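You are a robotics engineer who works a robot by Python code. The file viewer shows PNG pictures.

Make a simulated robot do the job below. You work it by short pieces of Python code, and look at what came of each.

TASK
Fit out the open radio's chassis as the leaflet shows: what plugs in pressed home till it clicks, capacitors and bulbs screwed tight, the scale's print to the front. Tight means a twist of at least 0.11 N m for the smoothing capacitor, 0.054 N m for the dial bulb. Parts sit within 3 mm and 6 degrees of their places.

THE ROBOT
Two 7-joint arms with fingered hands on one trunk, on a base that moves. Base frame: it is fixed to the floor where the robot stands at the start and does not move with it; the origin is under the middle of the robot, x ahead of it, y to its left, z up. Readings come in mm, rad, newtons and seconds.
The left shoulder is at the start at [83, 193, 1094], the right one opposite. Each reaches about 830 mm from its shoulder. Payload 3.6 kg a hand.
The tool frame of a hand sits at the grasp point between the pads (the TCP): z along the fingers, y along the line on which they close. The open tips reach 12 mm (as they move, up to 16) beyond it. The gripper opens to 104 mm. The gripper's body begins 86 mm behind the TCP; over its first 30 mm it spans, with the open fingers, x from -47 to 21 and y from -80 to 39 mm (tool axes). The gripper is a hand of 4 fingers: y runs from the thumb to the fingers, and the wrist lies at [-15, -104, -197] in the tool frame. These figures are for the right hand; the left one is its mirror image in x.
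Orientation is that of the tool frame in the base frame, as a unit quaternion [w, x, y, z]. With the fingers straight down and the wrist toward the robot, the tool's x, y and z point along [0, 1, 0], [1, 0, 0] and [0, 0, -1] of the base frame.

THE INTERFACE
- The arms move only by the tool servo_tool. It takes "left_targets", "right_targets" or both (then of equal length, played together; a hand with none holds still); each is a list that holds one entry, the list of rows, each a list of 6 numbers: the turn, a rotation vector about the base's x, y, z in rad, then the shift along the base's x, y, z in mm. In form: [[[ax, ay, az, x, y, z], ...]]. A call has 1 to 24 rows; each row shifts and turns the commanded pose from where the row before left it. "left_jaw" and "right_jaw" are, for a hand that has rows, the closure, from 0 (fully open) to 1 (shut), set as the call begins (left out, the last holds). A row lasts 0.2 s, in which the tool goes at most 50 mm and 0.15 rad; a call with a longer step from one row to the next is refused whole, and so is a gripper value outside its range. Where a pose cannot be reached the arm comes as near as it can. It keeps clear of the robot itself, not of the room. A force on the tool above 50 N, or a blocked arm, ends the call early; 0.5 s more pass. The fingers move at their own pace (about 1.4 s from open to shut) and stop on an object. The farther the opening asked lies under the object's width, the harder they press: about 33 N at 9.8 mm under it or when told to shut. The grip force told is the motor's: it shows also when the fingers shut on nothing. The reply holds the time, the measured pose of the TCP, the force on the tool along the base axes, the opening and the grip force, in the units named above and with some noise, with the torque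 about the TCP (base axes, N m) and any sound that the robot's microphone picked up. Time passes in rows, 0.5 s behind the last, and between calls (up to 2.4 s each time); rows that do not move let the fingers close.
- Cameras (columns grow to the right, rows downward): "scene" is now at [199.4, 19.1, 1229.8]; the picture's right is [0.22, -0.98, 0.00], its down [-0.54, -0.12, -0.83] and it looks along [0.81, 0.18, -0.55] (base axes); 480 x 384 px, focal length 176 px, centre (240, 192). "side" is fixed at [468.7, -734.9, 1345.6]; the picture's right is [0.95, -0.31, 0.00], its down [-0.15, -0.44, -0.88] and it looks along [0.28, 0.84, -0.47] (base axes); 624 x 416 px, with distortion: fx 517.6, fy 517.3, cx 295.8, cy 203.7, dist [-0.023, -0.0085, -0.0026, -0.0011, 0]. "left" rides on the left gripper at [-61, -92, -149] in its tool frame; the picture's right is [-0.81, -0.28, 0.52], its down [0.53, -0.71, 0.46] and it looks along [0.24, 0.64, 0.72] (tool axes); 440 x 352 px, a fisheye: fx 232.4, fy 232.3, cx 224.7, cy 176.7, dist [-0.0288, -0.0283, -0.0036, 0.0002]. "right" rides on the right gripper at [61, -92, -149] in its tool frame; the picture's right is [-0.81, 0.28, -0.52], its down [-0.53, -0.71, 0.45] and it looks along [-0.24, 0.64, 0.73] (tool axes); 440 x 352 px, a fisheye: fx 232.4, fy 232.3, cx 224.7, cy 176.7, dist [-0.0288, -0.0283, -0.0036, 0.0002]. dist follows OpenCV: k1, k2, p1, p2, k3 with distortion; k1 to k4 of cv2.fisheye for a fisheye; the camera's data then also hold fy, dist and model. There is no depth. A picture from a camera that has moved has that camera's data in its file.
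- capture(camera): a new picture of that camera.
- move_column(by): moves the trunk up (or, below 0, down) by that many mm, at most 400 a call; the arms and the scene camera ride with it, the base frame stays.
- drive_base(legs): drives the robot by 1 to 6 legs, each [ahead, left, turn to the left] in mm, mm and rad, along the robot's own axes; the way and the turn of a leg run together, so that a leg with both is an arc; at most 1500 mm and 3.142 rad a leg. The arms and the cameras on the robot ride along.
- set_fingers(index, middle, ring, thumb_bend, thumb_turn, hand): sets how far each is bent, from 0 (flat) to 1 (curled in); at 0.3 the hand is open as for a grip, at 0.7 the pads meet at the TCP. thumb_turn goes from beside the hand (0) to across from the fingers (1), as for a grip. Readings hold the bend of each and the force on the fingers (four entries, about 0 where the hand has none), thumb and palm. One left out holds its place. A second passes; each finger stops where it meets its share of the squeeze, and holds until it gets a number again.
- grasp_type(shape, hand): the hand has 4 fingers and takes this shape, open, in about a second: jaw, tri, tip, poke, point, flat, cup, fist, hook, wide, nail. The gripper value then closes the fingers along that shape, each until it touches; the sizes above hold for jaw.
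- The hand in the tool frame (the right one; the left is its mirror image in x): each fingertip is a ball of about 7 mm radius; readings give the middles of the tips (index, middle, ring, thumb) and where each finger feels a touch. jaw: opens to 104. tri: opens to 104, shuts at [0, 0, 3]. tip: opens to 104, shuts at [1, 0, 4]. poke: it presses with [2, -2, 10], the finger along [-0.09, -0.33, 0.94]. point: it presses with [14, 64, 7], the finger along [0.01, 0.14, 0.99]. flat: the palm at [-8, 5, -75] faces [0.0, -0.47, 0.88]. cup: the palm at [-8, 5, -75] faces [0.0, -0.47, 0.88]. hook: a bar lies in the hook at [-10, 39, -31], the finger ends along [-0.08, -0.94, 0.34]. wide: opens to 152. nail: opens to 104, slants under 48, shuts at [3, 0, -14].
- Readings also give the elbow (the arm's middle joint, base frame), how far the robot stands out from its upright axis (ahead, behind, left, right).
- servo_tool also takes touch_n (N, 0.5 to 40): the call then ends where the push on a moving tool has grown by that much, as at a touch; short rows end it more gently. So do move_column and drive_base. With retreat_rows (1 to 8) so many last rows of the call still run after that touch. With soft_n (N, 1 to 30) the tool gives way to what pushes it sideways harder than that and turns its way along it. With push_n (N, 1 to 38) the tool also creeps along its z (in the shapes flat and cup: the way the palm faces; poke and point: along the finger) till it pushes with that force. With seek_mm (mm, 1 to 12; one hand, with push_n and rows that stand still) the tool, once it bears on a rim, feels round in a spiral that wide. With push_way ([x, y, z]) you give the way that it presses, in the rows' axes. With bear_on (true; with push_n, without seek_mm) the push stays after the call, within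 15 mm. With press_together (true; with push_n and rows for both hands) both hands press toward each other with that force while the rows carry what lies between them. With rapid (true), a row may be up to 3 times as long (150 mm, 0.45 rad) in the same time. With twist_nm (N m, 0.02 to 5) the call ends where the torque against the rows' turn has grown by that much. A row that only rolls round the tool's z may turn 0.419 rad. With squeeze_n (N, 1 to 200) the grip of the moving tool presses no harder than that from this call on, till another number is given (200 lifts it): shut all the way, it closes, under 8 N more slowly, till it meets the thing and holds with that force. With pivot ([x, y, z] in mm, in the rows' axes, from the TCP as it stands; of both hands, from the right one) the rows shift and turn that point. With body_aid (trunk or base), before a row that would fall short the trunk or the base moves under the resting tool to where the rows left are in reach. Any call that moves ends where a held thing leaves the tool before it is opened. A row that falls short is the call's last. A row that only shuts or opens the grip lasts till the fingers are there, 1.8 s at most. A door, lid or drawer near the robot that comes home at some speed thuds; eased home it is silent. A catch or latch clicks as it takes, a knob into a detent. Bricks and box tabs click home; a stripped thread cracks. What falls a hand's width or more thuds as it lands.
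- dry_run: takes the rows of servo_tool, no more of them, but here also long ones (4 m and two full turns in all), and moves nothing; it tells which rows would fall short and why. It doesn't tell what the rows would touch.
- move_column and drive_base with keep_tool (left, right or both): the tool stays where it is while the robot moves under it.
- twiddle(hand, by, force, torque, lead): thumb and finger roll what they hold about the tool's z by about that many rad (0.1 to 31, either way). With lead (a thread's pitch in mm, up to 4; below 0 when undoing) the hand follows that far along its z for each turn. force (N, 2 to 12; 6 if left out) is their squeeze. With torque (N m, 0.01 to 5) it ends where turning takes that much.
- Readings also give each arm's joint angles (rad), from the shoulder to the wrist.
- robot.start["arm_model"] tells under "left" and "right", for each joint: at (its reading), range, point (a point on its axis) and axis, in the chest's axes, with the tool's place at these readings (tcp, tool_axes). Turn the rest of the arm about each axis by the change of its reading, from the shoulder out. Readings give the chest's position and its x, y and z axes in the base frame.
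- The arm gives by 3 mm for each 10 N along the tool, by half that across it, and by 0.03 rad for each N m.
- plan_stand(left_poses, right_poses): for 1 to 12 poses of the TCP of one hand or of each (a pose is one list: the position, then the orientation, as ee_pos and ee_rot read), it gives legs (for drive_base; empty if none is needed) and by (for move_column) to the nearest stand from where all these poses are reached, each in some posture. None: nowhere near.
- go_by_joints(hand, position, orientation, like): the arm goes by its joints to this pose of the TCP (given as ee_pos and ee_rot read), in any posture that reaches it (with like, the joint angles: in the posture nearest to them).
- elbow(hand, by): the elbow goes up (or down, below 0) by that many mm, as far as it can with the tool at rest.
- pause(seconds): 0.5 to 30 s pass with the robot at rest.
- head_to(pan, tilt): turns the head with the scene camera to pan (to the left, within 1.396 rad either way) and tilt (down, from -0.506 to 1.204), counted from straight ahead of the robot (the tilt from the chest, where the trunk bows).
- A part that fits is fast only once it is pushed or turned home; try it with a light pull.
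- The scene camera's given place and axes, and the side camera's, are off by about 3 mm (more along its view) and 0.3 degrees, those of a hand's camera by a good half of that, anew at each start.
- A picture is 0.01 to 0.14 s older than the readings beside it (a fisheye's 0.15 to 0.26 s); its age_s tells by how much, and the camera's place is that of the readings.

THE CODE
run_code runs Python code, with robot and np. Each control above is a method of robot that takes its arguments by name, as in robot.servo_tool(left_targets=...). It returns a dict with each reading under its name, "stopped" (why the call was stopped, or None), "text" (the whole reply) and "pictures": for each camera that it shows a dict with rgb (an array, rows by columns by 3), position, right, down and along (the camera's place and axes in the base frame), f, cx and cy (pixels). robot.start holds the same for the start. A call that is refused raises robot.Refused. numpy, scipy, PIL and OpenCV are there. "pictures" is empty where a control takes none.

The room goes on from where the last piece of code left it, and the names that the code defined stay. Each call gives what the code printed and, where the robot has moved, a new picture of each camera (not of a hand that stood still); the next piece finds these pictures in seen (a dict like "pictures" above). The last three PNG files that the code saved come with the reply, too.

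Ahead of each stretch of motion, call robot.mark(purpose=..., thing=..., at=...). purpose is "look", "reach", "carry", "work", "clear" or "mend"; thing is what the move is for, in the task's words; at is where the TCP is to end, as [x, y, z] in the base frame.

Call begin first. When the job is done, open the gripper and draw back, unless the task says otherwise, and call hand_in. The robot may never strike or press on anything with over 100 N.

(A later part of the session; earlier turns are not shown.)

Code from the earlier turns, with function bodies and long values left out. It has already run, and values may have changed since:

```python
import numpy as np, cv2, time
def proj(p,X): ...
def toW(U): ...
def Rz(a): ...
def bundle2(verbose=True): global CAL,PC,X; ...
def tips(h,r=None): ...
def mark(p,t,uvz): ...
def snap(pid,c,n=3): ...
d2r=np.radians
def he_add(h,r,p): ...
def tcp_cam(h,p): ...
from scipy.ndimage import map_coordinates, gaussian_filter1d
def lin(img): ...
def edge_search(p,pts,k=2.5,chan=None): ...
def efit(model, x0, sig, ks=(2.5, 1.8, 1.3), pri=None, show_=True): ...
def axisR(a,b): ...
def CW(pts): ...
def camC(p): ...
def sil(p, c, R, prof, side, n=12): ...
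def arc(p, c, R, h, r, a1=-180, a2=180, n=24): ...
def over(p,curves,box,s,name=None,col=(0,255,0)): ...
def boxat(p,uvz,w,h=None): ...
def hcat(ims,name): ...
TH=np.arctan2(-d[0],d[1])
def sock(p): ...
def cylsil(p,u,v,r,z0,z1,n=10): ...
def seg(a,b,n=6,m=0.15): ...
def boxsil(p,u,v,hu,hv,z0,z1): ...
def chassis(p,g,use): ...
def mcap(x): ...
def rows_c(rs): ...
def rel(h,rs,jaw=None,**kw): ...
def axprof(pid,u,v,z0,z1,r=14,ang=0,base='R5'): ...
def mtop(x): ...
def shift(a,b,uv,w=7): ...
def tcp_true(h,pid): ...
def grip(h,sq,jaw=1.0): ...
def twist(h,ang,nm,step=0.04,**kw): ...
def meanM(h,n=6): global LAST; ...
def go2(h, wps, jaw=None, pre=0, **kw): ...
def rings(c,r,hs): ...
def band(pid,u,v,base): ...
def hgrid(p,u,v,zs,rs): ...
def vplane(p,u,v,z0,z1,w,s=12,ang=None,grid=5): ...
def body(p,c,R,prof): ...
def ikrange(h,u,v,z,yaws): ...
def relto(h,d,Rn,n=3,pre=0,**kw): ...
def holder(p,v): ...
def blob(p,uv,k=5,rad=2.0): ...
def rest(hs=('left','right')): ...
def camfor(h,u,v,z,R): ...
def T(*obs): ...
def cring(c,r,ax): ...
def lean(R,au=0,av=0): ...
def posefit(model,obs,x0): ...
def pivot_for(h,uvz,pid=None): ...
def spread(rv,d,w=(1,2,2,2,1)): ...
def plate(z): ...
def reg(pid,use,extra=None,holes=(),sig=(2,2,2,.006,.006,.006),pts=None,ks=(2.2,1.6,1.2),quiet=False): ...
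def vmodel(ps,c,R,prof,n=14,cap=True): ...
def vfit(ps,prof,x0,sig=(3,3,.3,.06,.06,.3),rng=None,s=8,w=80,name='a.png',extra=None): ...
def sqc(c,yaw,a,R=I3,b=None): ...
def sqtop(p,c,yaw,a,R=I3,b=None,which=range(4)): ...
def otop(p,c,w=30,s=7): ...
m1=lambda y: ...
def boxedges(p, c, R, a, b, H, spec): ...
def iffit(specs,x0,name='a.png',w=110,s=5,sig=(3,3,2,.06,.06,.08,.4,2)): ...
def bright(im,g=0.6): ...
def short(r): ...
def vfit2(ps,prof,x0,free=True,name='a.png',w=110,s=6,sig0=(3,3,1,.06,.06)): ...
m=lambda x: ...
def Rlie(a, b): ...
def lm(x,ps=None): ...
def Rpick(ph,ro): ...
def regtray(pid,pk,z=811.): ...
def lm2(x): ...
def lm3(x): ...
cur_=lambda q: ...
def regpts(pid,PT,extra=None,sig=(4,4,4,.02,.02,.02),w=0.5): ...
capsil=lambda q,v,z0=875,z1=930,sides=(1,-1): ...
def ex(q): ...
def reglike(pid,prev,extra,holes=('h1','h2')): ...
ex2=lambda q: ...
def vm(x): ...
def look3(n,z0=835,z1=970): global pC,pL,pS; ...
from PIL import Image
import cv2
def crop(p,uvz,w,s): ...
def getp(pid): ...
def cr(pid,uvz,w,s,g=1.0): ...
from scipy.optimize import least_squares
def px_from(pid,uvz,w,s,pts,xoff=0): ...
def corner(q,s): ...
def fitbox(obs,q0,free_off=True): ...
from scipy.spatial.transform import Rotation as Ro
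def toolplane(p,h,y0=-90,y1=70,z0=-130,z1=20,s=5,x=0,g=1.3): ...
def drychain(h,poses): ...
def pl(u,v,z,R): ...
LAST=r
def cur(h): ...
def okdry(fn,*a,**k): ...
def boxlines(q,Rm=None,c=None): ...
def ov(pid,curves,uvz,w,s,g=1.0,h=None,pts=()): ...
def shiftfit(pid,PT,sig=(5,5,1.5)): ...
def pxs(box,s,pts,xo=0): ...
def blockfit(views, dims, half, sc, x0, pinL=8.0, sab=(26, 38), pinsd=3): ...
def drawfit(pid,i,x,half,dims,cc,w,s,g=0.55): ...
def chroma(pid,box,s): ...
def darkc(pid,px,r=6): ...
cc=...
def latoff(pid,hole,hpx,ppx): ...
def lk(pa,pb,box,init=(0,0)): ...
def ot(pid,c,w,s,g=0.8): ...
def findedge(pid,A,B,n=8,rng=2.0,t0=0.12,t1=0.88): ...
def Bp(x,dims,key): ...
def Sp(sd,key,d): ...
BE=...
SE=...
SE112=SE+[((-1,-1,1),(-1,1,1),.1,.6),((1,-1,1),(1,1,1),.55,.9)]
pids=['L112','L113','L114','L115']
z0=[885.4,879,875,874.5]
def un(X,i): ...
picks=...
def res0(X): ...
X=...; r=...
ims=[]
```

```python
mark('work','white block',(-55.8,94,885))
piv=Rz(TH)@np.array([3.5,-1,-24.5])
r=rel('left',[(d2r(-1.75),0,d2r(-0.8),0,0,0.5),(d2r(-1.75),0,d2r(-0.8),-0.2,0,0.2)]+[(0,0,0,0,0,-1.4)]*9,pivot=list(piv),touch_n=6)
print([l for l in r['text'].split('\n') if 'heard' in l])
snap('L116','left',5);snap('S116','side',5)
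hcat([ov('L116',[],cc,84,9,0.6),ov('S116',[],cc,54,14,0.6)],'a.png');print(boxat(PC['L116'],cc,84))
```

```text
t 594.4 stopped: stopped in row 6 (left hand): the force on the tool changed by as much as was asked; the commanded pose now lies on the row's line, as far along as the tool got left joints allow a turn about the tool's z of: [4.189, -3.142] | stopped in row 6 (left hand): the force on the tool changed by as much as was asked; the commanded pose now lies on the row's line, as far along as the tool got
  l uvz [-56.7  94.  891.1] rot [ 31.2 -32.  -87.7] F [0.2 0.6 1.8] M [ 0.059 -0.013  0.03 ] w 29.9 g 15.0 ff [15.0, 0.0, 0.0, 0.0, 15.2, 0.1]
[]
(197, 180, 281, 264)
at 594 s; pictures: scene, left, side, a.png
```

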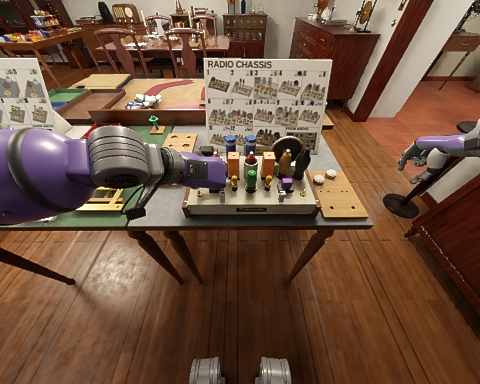

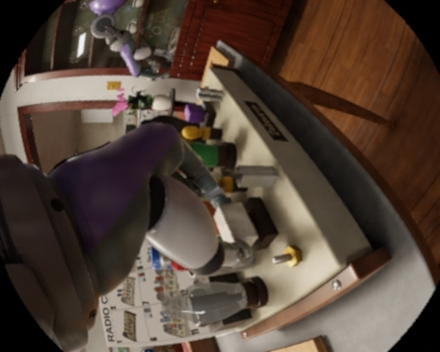

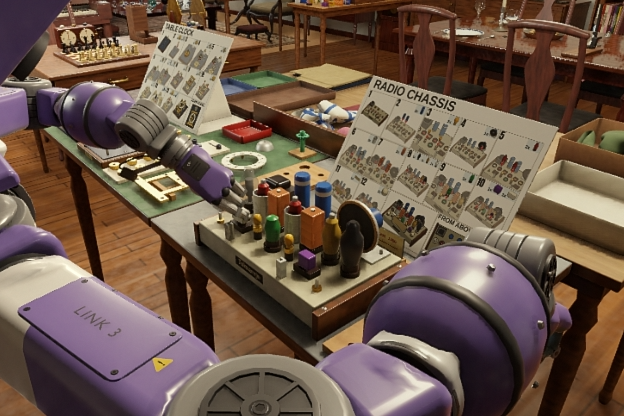

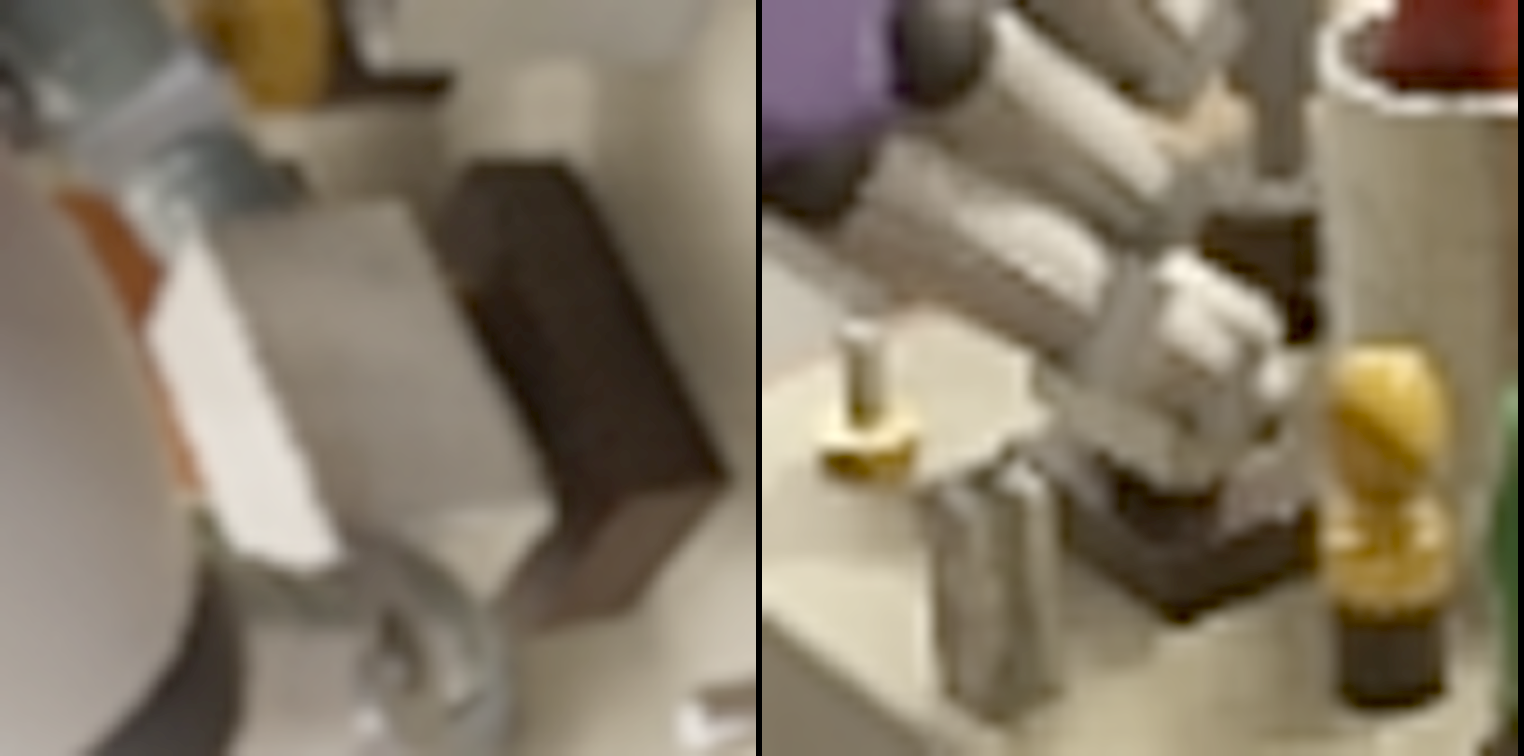

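```python
DIM=X[:6].copy()
def fit1(pid,bx,s,bk,sk,SEs=SE):
    def r0(y):
        x,d=y[:6],y[6:];o=[]
        for key,px in zip([(-1,-1,1),(-1,-1,0),(-1,1,0)],pxs(bx,s,bk)): o+=list(proj(PC[pid],toW(Bp(x,DIM[:3],key)+d)).ravel()-px)
        for key,px in zip([(-1,-1,0),(-1,1,0)],pxs(bx,s,sk)): o+=list(proj(PC[pid],toW(Sp(DIM[3:6],key,d))).ravel()-px)
        return np.r_[o,(d-[-2,2.7,2.4])/2,x[3:]/0.05,(x[:2]-[-52.3,92])/1.0]
    y=least_squares(r0,np.r_[-52.5,92,875,0,0,0,-2,2.7,2.4]).x
    for rng in (2,1.5,1.2):
        x,d=y[:6],y[6:];ob=[]
        for k1,k2,t0,t1 in BE:
            for t,px,nv in findedge(pid,Bp(x,DIM[:3],k1)+d,Bp(x,DIM[:3],k2)+d,6,rng,t0,t1): ob.append(('b',k1,k2,t,px,nv))
        for k1,k2,t0,t1 in SEs:
            for t,px,nv in findedge(pid,Sp(DIM[3:6],k1,d),Sp(DIM[3:6],k2,d),6,rng,t0,t1): ob.append(('s',k1,k2,t,px,nv))
        def r1(y):
            x,d=y[:6],y[6:];P=[]
            for kind,k1,k2,t,px,nv in ob:
                A,B=(Bp(x,DIM[:3],k1)+d,Bp(x,DIM[:3],k2)+d) if kind=='b' else (Sp(DIM[3:6],k1,d),Sp(DIM[3:6],k2,d));P.append(A+(B-A)*t)
            Q=proj(PC[pid],np.array([715.119,16.785,0])+np.array(P)@Rz(TH).T)
            return np.r_[[float((q-b_[4])@b_[5])/0.25 for q,b_ in zip(Q,ob)],(d-[-2,2.7,2.4])/2,x[3:]/0.1,(x[:2]-[-52.3,92])/2]
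        r=least_squares(r1,y,loss='soft_l1');y=r.x
    x,d=y[:6],y[6:];Rm=Ro.from_rotvec(x[3:]).as_matrix();sd=np.sqrt(np.diag(np.linalg.inv(r.jac.T@r.jac)))
    print(pid,x[:3].round(2),np.degrees(x[3:]).round(1),'sd',sd[:3].round(1),np.degrees(sd[3:6]).round(1),d.round(1),'pins',[(x[:3]+Rm@[0,k*11,-9.2]-[-52,91.8+k*11,867.2]).round(1) for k in (1,-1)])
    cv=[np.linspace(Bp(x,DIM[:3],a_),Bp(x,DIM[:3],b_),3)+d for a_,b_,_,_ in BE]+[np.linspace(Sp(DIM[3:6],a_,d),Sp(DIM[3:6],b_,d),3) for a_,b_,_,_ in SE112]
    return ov(pid,cv,cc,84,9,0.6,pts=[x[:3]+Rm@[0,k*11,-9.2]+d for k in (1,-1)]+[np.array([-52,91.8+k*11,867.2])+d for k in (1,-1)])
im=fit1('L116',(197,180),9,[(205,228),(402,197),(558,505)],[(555,160),(730,478)])
snap('C116','scene',8)
hcat([im,ov('C116',[],cc,42,18,0.7)],'a.png');tips('left');print(LAST['left_touch'])
```

```text
L116 [-52.52  92.52 873.68] [-1.5 -0.2  3.4] sd [0.7 0.5 0.4] [0.6 0.4 0.5] [-1.8  3.3  0.8] pins [array([-1.1,  0.5, -3. ]), array([ 0.2,  0.5, -2.4])]
  tips [[0.3, 23.1, 3.3], [9.0, -2.8, -58.3], [24.9, -3.9, -66.5], [-0.6, -22.3, 3.3]] bend [0.57, 1.0, 1.0, 0.6, 1.0] q [1.887, 0.99, -1.445, 2.258, 0.974, -0.759, -0.4] elbow [-281.  465. 1052.]
[[-0.4, 19.6, 4.8], None, None, [-0.6, -17.4, 3.3]]
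at 594 s; pictures: a.png
```

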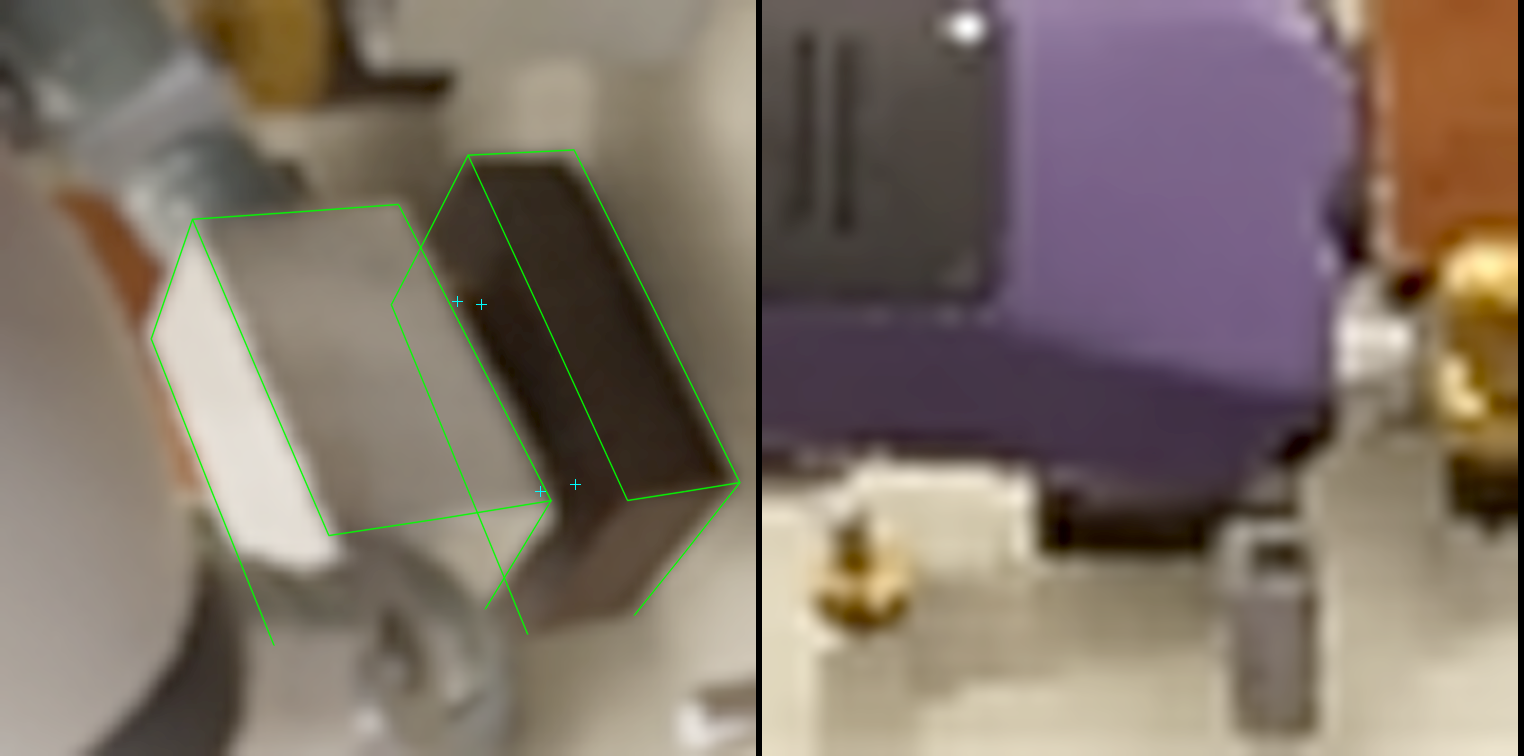

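```python
snap('S116','side',16)
def boxcv(x,dims,d):
    S8=[(a,b,t) for a in(-1,1) for b in(-1,1) for t in(0,1)];cv=[]
    for j,s1 in enumerate(S8):
        for s2 in S8[j+1:]:
            if sum(a!=b for a,b in zip(s1,s2))==1 and not (s1[:2]==(1,1) and s1[2]==0) and not (s2==(1,1,0)): cv.append(np.linspace(Bp(x,dims,s1),Bp(x,dims,s2),3)+d)
    return cv
dS=np.array([-0.7,-0.3,-0.7])
sk=[np.array([Sp((23,38.5,11.2),k,dS) for k in [(-1,1,1),(-1,-1,1),(1,-1,1),(1,-1,0),(-1,-1,0),(-1,1,0)]])]
x1=np.r_[-52.5,92.5,874,np.radians([-1.5,0,3.4])];x2=np.r_[-52,91.8,874,0,0,0]
c2=(-52,92,880)
hcat([ov('S116',[],c2,36,15,0.8),ov('S116',boxcv(x1,(16.4,34.4,20.3),dS)+sk,c2,36,15,0.8),ov('S116',boxcv(x2,(16.4,34.4,20.3),dS)+sk,c2,36,15,0.8)],'a.png')
```

```text
at 594 s; pictures: a.png
```

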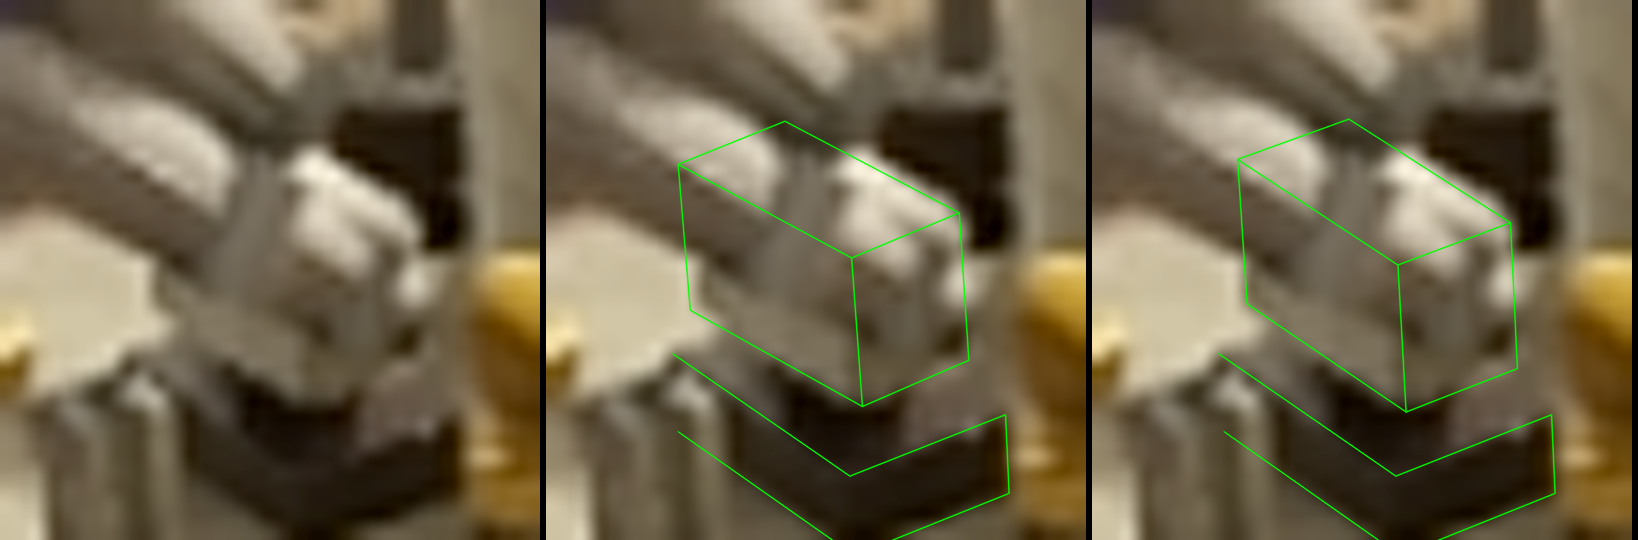

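```python
mark('work','white block',(-56,93.5,884))
piv=Rz(TH)@np.array([4,-1.5,-24.5])
r=rel('left',[(d2r(0.3),0,d2r(0.8),0,0,0)]*5+[(0,0,0,0,0,0)]*3,pivot=list(piv),push_n=5,push_way=[0,0,-1])
print([l for l in r['text'].split('\n') if 'heard' in l]);print(r['text'][-400:])
snap('L117','left',5);snap('S117','side',5)
hcat([ov('L117',[],cc,84,9,0.6),ov('S117',[],cc,54,14,0.6)],'a.png');print(boxat(PC['L117'],cc,84))
```

```text
t 596.1 stopped: None left joints allow a turn about the tool's z of: [4.189, -3.142]
  l uvz [-56.4  93.3 888.8] rot [ 33.1 -29.4 -84.5] F [-0.3  0.2  4.2] M [-0.052 -0.022 -0.05 ] w 29.8 g 15.3 ff [16.0, 0.0, 0.0, 0.1, 15.3, 0.0]
   meanF [-0.61 -0.56  4.44]
[]
, -2.88]
right_elbow: [504.8, -570.7, 1099.0]
left joints allow a turn about the tool's z of: [4.189, -3.142]
trunk travel left (down, up): [-328.0, 208.0]
robot x, y, heading: [186.4, -154.9, 0.374]
stands out: [589.0, 279.0, 495.0, 573.0]
chest position: [245.7, -135.8, 1107.2]
chest axes: [[0.7829, 0.3058, -0.5417], [-0.3637, 0.9315, 0.0001], [0.5047, 0.197, 0.8405]]
head pan, tilt: [0.0, 0.85]
(196, 181, 280, 265)
at 596 s; pictures: scene, left, side, a.png
```

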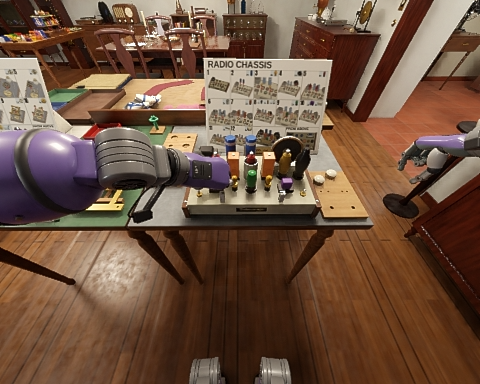

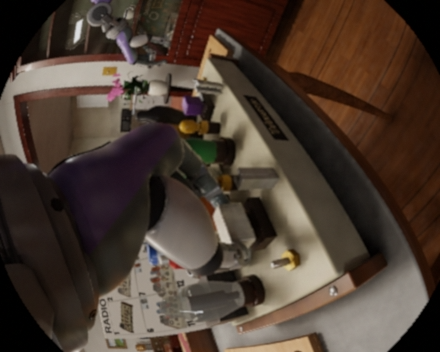

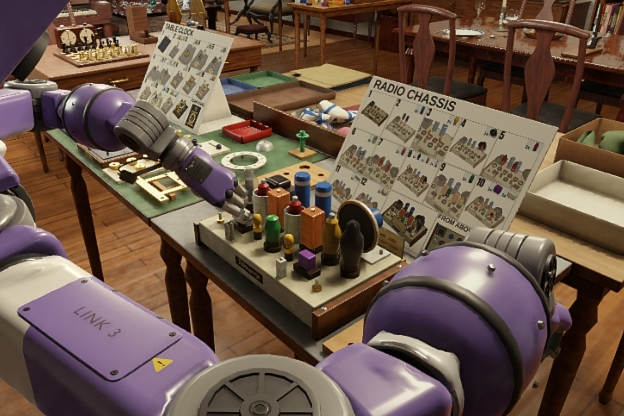

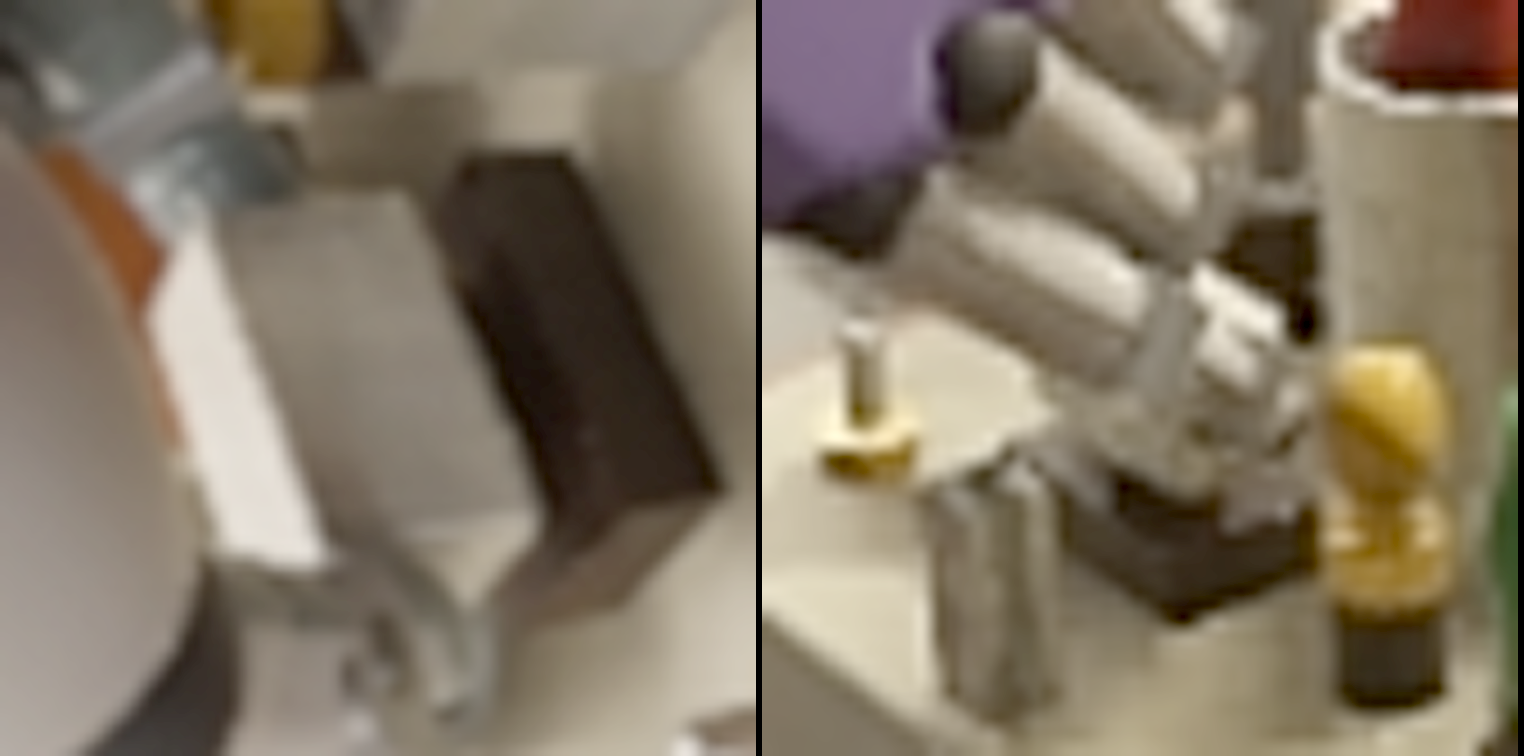

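```python
tips('left');print(LAST['left_touch'])
cands=[]
for pid,p in PC.items():
    if pid[0] in 'LR' and 'rgb' in p:
        try:
            X_=toW(np.array([-52,92,867.2]));e=np.array(p['position'])-X_;dist=np.linalg.norm(e)
            px=proj(p,X_).ravel()
            if 10<px[0]<430 and 10<px[1]<342 and np.hypot(px[0]-225,px[1]-177)<215 and dist<260 and e@np.array(p['along'])<0: cands.append((round(dist),round(np.degrees(np.arcsin(e[2]/dist))),pid,px.round()))
        except Exception as ex_: pass
print(sorted(cands,key=lambda c:c[0])[:40])
```

```text
tips [[0.3, 23.1, 3.3], [9.0, -2.8, -58.3], [24.9, -3.9, -66.5], [1.8, -22.1, 3.1]] bend [0.57, 1.0, 1.0, 0.6, 1.0] q [1.876, 0.951, -1.431, 2.279, 0.878, -0.859, -0.278] elbow [-277.  462. 1045.]
[[1.2, 19.1, 4.1], None, None, [1.8, -17.4, 2.6]]
[(197, 31, 'L115', array([250., 222.])), (198, 63, 'R26', array([154., 205.])), (198, 43, 'L35', array([410.,  98.])), (198, 32, 'L114', array([252., 222.])), (198, 29, 'L116', array([251., 222.])), (198, 30, 'L117', array([250., 222.])), (200, 33, 'L113', array([256., 221.])), (201, 65, 'L100', array([246., 339.])), (204, 87, 'R63', array([106., 297.])), (205, 35, 'L112', array([264., 220.])), (206, 62, 'R22', array([155., 209.])), (209, 85, 'L7', array([373., 287.])), (209, 59, 'R25', array([166., 190.])), (210, 65, 'L98', array([255., 337.])), (210, 66, 'L99', array([252., 339.])), (211, 60, 'R23', array([164., 193.])), (211, 60, 'R24', array([164., 193.])), (212, 66, 'L97', array([256., 336.])), (213, 46, 'L91', array([236., 320.])), (214, 46, 'L92', array([234., 320.])), (214, 47, 'L94', array([238., 320.])), (216, 66, 'L59', array([304., 212.])), (216, 47, 'L90', array([233., 320.])), (217, 49, 'L89', array([226., 316.])), (218, 86, 'L6', array([372., 285.])), (218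, 57, 'R21', array([169., 192.])), (218, 48, 'L93', array([231., 317.])), (219, 49, 'L36', array([408., 123.])), (219, 49, 'L37', array([408., 123.])), (222, 53, 'R33', array([ 90., 136.])), (224, 58, 'R20', array([166., 194.])), (225, 54, 'R32', array([ 90., 140.])), (226, 66, 'L96', array([262., 331.])), (228, 60, 'R19', array([166., 195.])), (229, 72, 'L53', array([284., 291.])), (232, 46, 'L87', array([220., 326.])), (235, 59, 'L67', array([246., 308.])), (241, 60, 'L66', array([247., 307.])), (245, 43, 'L57', array([393.,  96.])), (248, 48, 'R31', array([120., 128.]))]
at 596 s; pictures: none, as the robot has not moved
```

```python
ims=[ot(p,(-52,92,867.2),24,10,0.7) for p in ('R26','R22','R25')]
ims2=[ot(p,(-52,92,867.2),24,10,0.7) for p in ('L59','L7','L53')]
Image.fromarray(np.vstack([np.hstack(ims),np.hstack(ims2)])).save('a.png')
ims=[ot(p,(-52,-92,867.2),24,10,0.7) for p in ('R79','R101','L105')]
hcat(ims,'b.png')
```

```text
at 596 s; pictures: a.png, b.png
```

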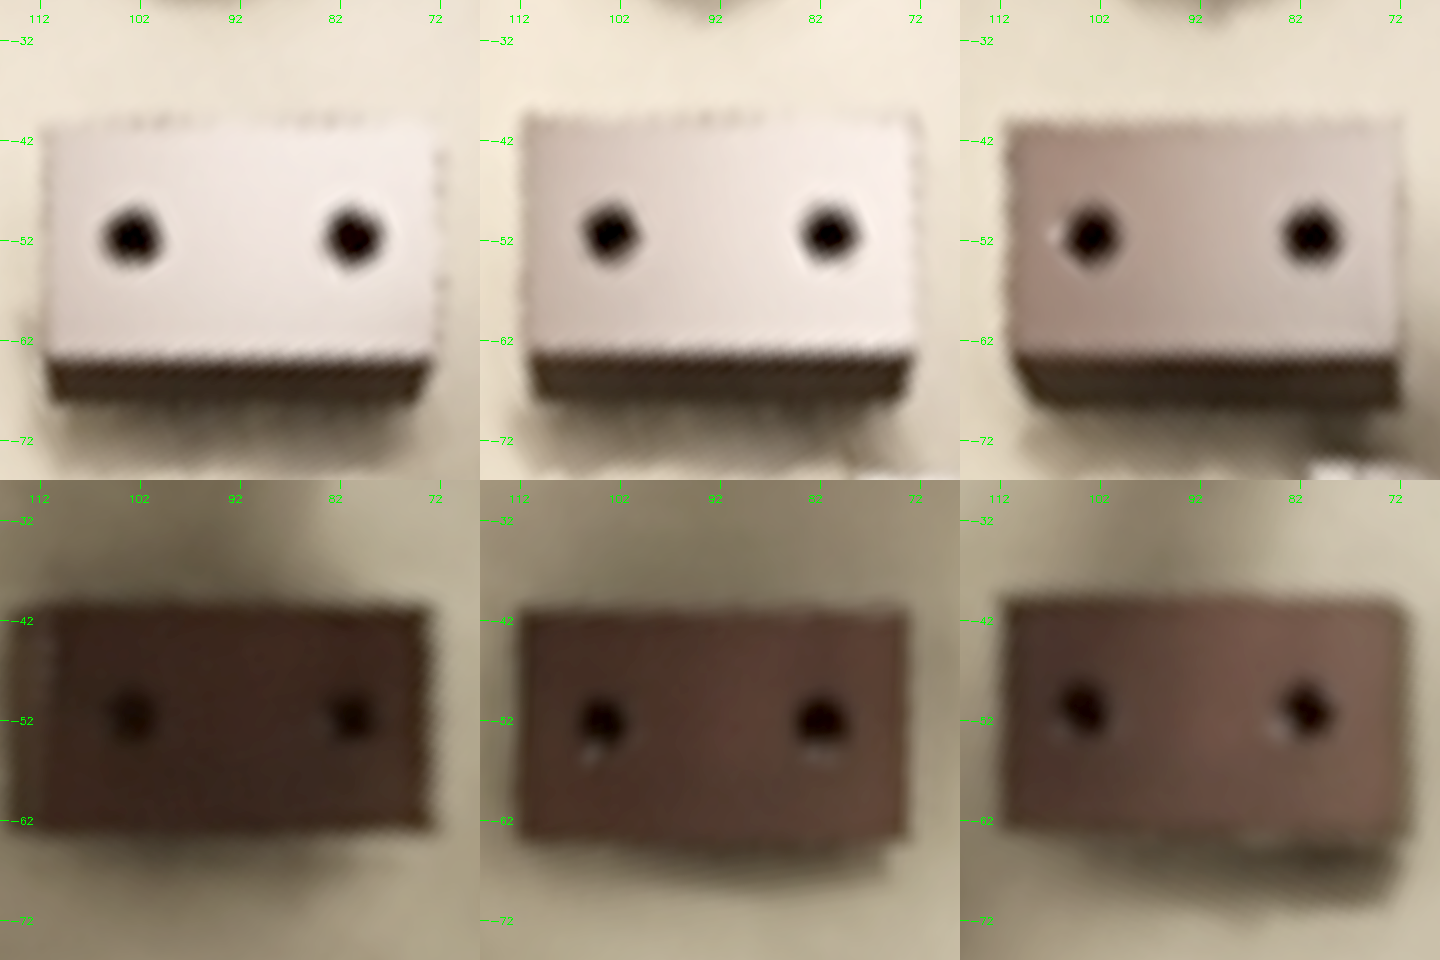

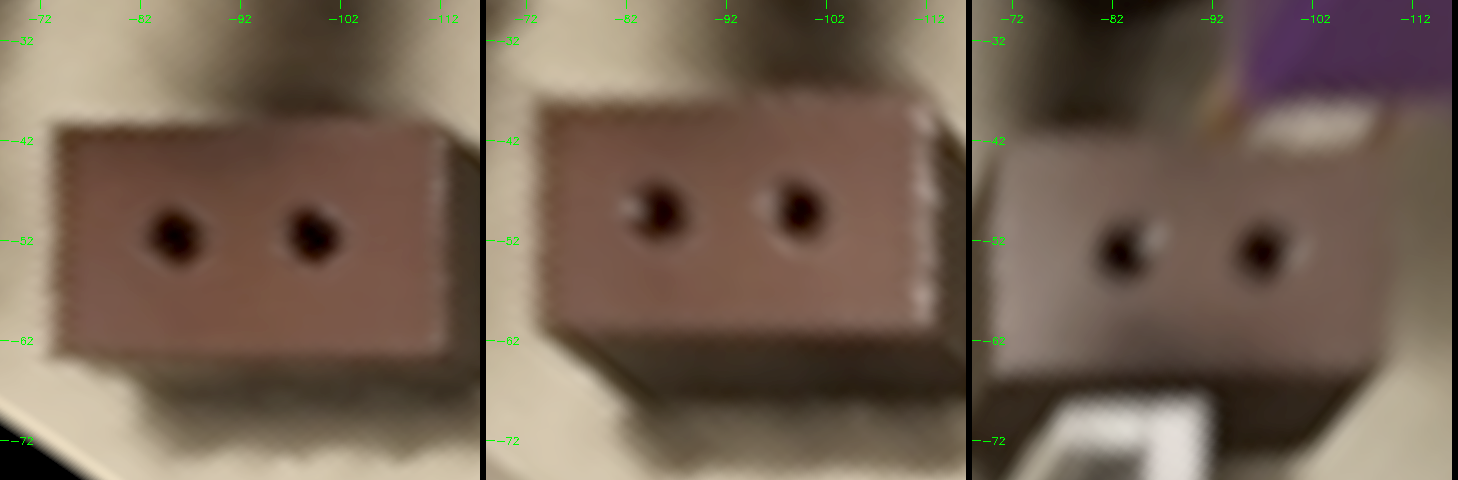

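```python
snap('L117','left',10)
im=fit1('L117',(196,181),9,[(210,222),(408,190),(545,520)],[(566,153),(724,492)])
hcat([im,ov('L116',[],cc,84,9,0.6)],'a.png')
print('index',lk('L116','L117',(205,188,228,203)),'thumb',lk('L116','L117',(222,248,248,264)),'block',lk('L116','L117',(213,208,240,240)))
print('index',lk('L112','L114',(205,188,228,203)),'thumb',lk('L112','L114',(222,248,248,264)),'block',lk('L112','L114',(213,208,240,240)))
print('index',lk('L112','L115',(205,188,228,203)),'thumb',lk('L112','L115',(222,248,248,264)),'block',lk('L112','L115',(213,208,240,240)))
print('index',lk('L112','L117',(205,188,228,203)),'thumb',lk('L112','L117',(222,248,248,264)),'block',lk('L112','L117',(213,208,240,240)))
```

```text
L117 [-52.51  92.09 873.15] [1.2 0.5 4. ] sd [0.7 0.4 0.4] [0.5 0.4 0.5] [-3.6  3.8  2.5] pins [array([-1.4,  0.4, -3. ]), array([ 0.2,  0.5, -3.5])]
index (array([-0.04, -0.6 ]), np.float32(0.48)) thumb (array([-2.01,  1.4 ]), np.float32(0.23)) block (array([-1.56,  0.69]), np.float32(0.23))
index (array([-0.44,  0.55]), np.float32(0.47)) thumb (array([-0.68,  0.35]), np.float32(0.16)) block (array([-0.41,  0.72]), np.float32(0.13))
index (array([-0.18,  0.64]), np.float32(0.38)) thumb (array([-0.82,  0.56]), np.float32(0.14)) block (array([-0.58,  0.95]), np.float32(0.17))
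index (array([-1.32,  0.48]), np.float32(0.41)) thumb (array([-1.56,  1.38]), np.float32(0.2)) block (array([-2.03,  0.55]), np.float32(0.19))
at 596 s; pictures: a.png
```

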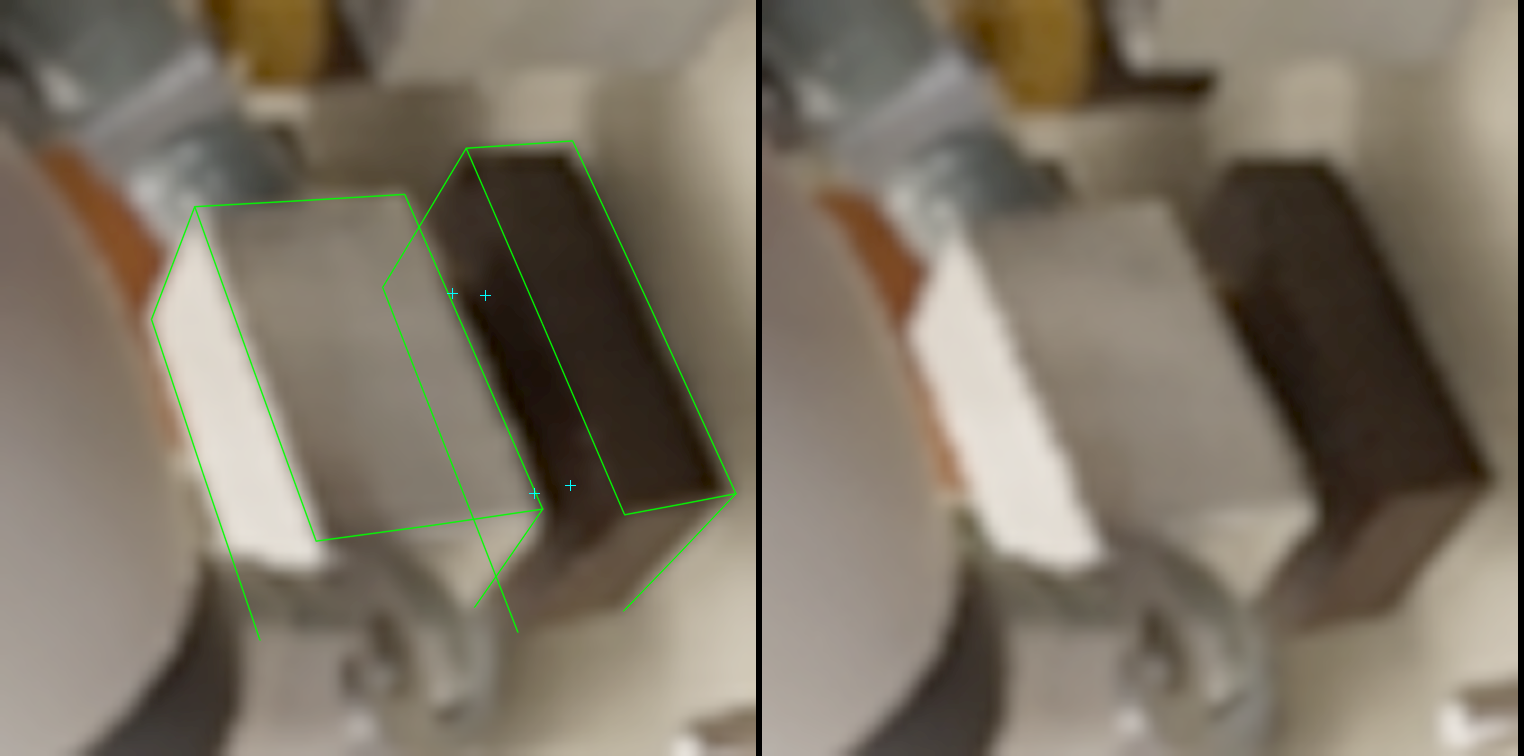

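```python
def cb(pid,box,s,g=0.7):
    x0,y0,x1,y1=box;im=np.ascontiguousarray(bright(cv2.resize(PC[pid]['rgb'][y0:y1,x0:x1],None,fx=s,fy=s,interpolation=cv2.INTER_CUBIC),g))
    for x in range(x0,x1,10):
        for y in range(y0,y1,10): cv2.circle(im,(int((x-x0+.5)*s),int((y-y0+.5)*s)),1,(0,255,0),-1)
    return im
bx=(205,190,275,260)
Image.fromarray(np.vstack([np.hstack([cb(p,bx,7.5) for p in ('L110','L111','L112')]),np.hstack([cb(p,bx,7.5) for p in ('L114','L116','L117')])])).save('a.png')
```

```text
at 596 s; pictures: a.png
```

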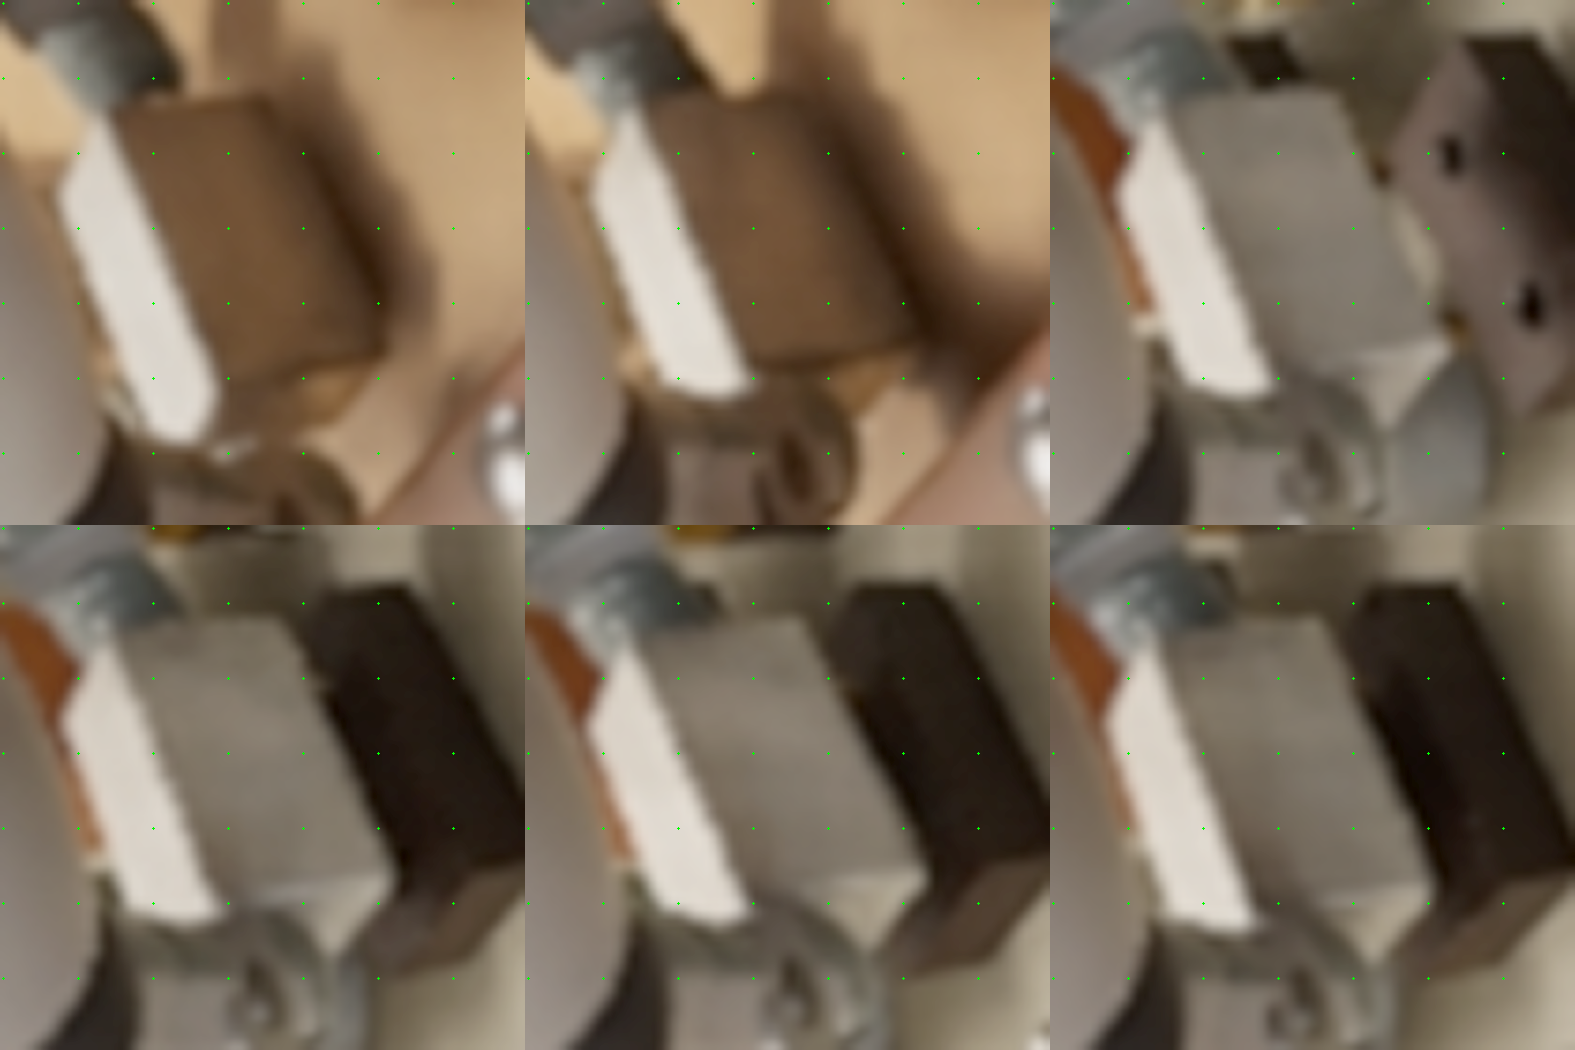

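```python
mark('work','white block',(-58,93,882))
r=rel('left',[(0,0,d2r(-0.5),-0.45,0,0)]*5+[(0,0,0,0,0,0)]*4,push_n=9,push_way=[0,0,-1])
print([l for l in r['text'].split('\n') if 'heard' in l]);tips('left')
snap('L118','left',5);snap('S118','side',5)
hcat([ov('L118',[],cc,84,9,0.6),ov('S118',[],cc,54,14,0.6)],'a.png');print(boxat(PC['L118'],cc,84))
```

```text
t 598.1 stopped: None left joints allow a turn about the tool's z of: [4.189, -3.142]
  l uvz [-58.7  94.  889.2] rot [ 32.7 -30.3 -86.7] F [ 0.4 -1.   8.4] M [-0.011 -0.028  0.04 ] w 29.8 g 15.2 ff [15.7, 0.0, 0.0, 0.1, 15.1, 0.1]
   meanF [ 0.08 -0.41  8.26]
[]
  tips [[0.3, 23.1, 3.3], [9.0, -2.8, -58.3], [24.9, -3.9, -66.5], [1.1, -21.9, 4.1]] bend [0.57, 1.0, 1.0, 0.6, 1.0] q [1.88, 0.967, -1.438, 2.274, 0.922, -0.822, -0.34] elbow [-275.  460. 1048.]
(195, 183, 279, 267)
at 598 s; pictures: scene, side, a.png
```

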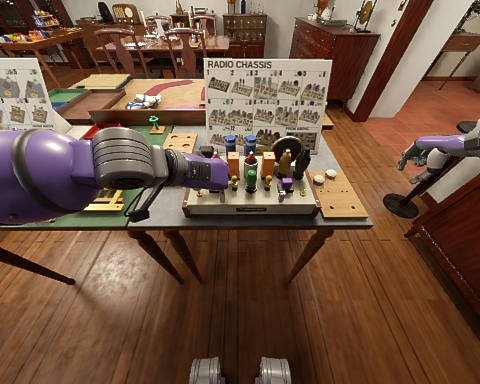

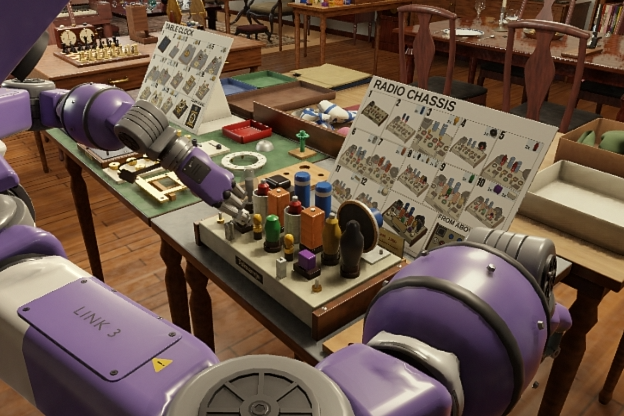

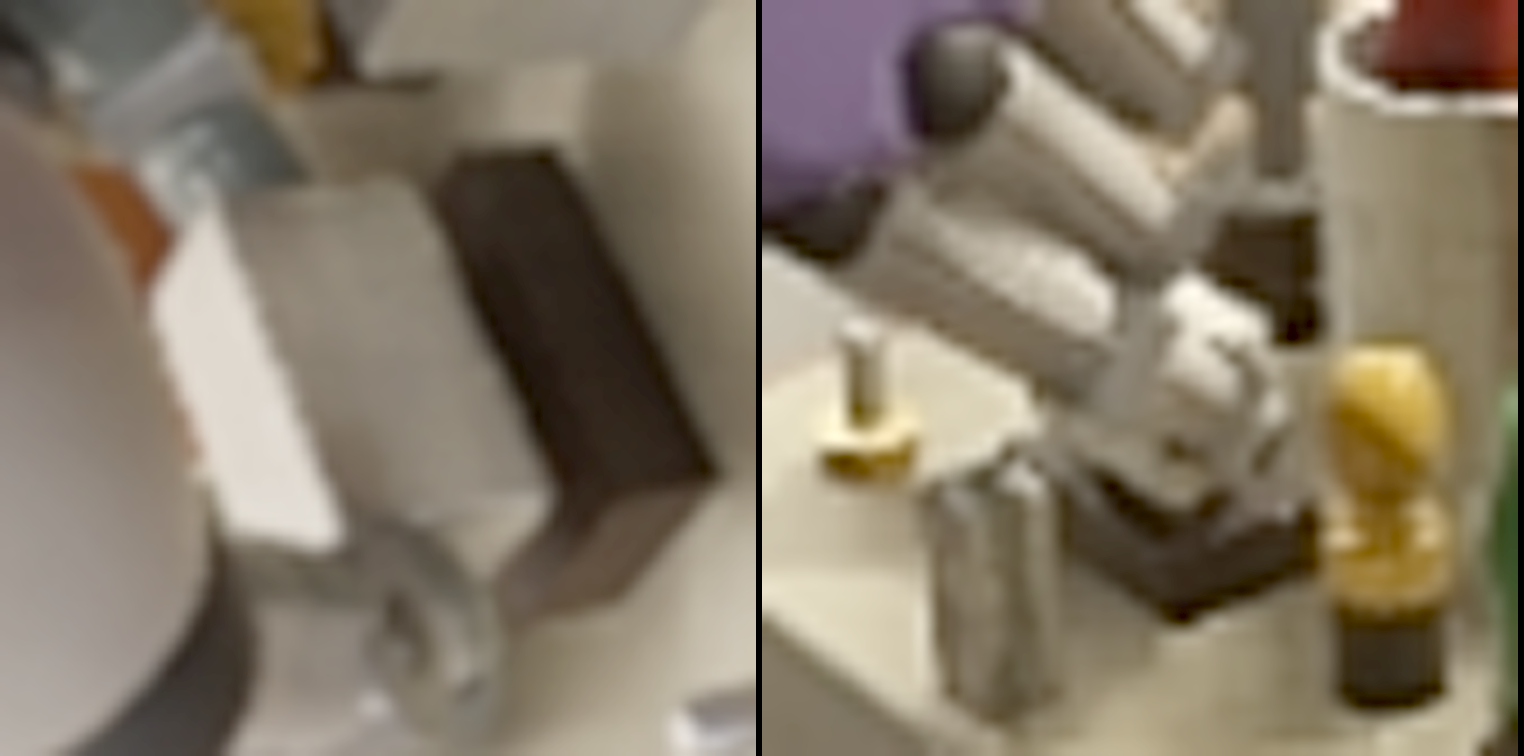

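```python
mark('mend','white block',(-56,93,898))
r=rel('left',[(0,0,0,0.75,-0.25,0)]*3+[(0,0,0,0,0,0)],push_n=3,push_way=[0,0,-1])
r=rel('left',[(0,0,2),(0,0,3),(0,0,3),(0,0,2),(0,0,0),(0,0,0),(0,0,0)])
tips('left')
snap('L119','left',10);snap('S119','side',10)
hcat([ov('L119',[],cc,84,9,0.6),ov('S119',[],cc,54,14,0.6)],'a.png');print(boxat(PC['L119'],cc,84))
```

```text
t 599.1 stopped: None left joints allow a turn about the tool's z of: [4.189, -3.142]
  l uvz [-55.7  93.6 890.8] rot [ 32.7 -30.1 -87. ] F [-0.7  0.8  4.2] M [0.022 0.002 0.03 ] w 29.8 g 14.4 ff [14.6, 0.1, 0.0, 0.1, 15.2, 0.0]
t 600.6 stopped: None left joints allow a turn about the tool's z of: [4.189, -3.142]
  l uvz [-54.2  93.5 900. ] rot [ 32.6 -29.9 -86.9] F [ 0.1  0.3 -0.3] M [-0.006  0.013 -0.02 ] w 29.8 g 15.2 ff [14.7, 0.0, 0.0, 0.0, 14.6, 0.0]
   meanF [ 0.21  0.06 -0.37]
  tips [[1.2, 23.3, 3.7], [9.0, -2.8, -58.3], [24.9, -3.9, -66.5], [-1.6, -21.9, 3.0]] bend [0.58, 1.0, 1.0, 0.6, 1.0] q [1.908, 0.962, -1.426, 2.265, 0.972, -0.838, -0.358] elbow [-278.  462. 1054.]
(207, 179, 291, 263)
at 601 s; pictures: scene, left, side, a.png
```

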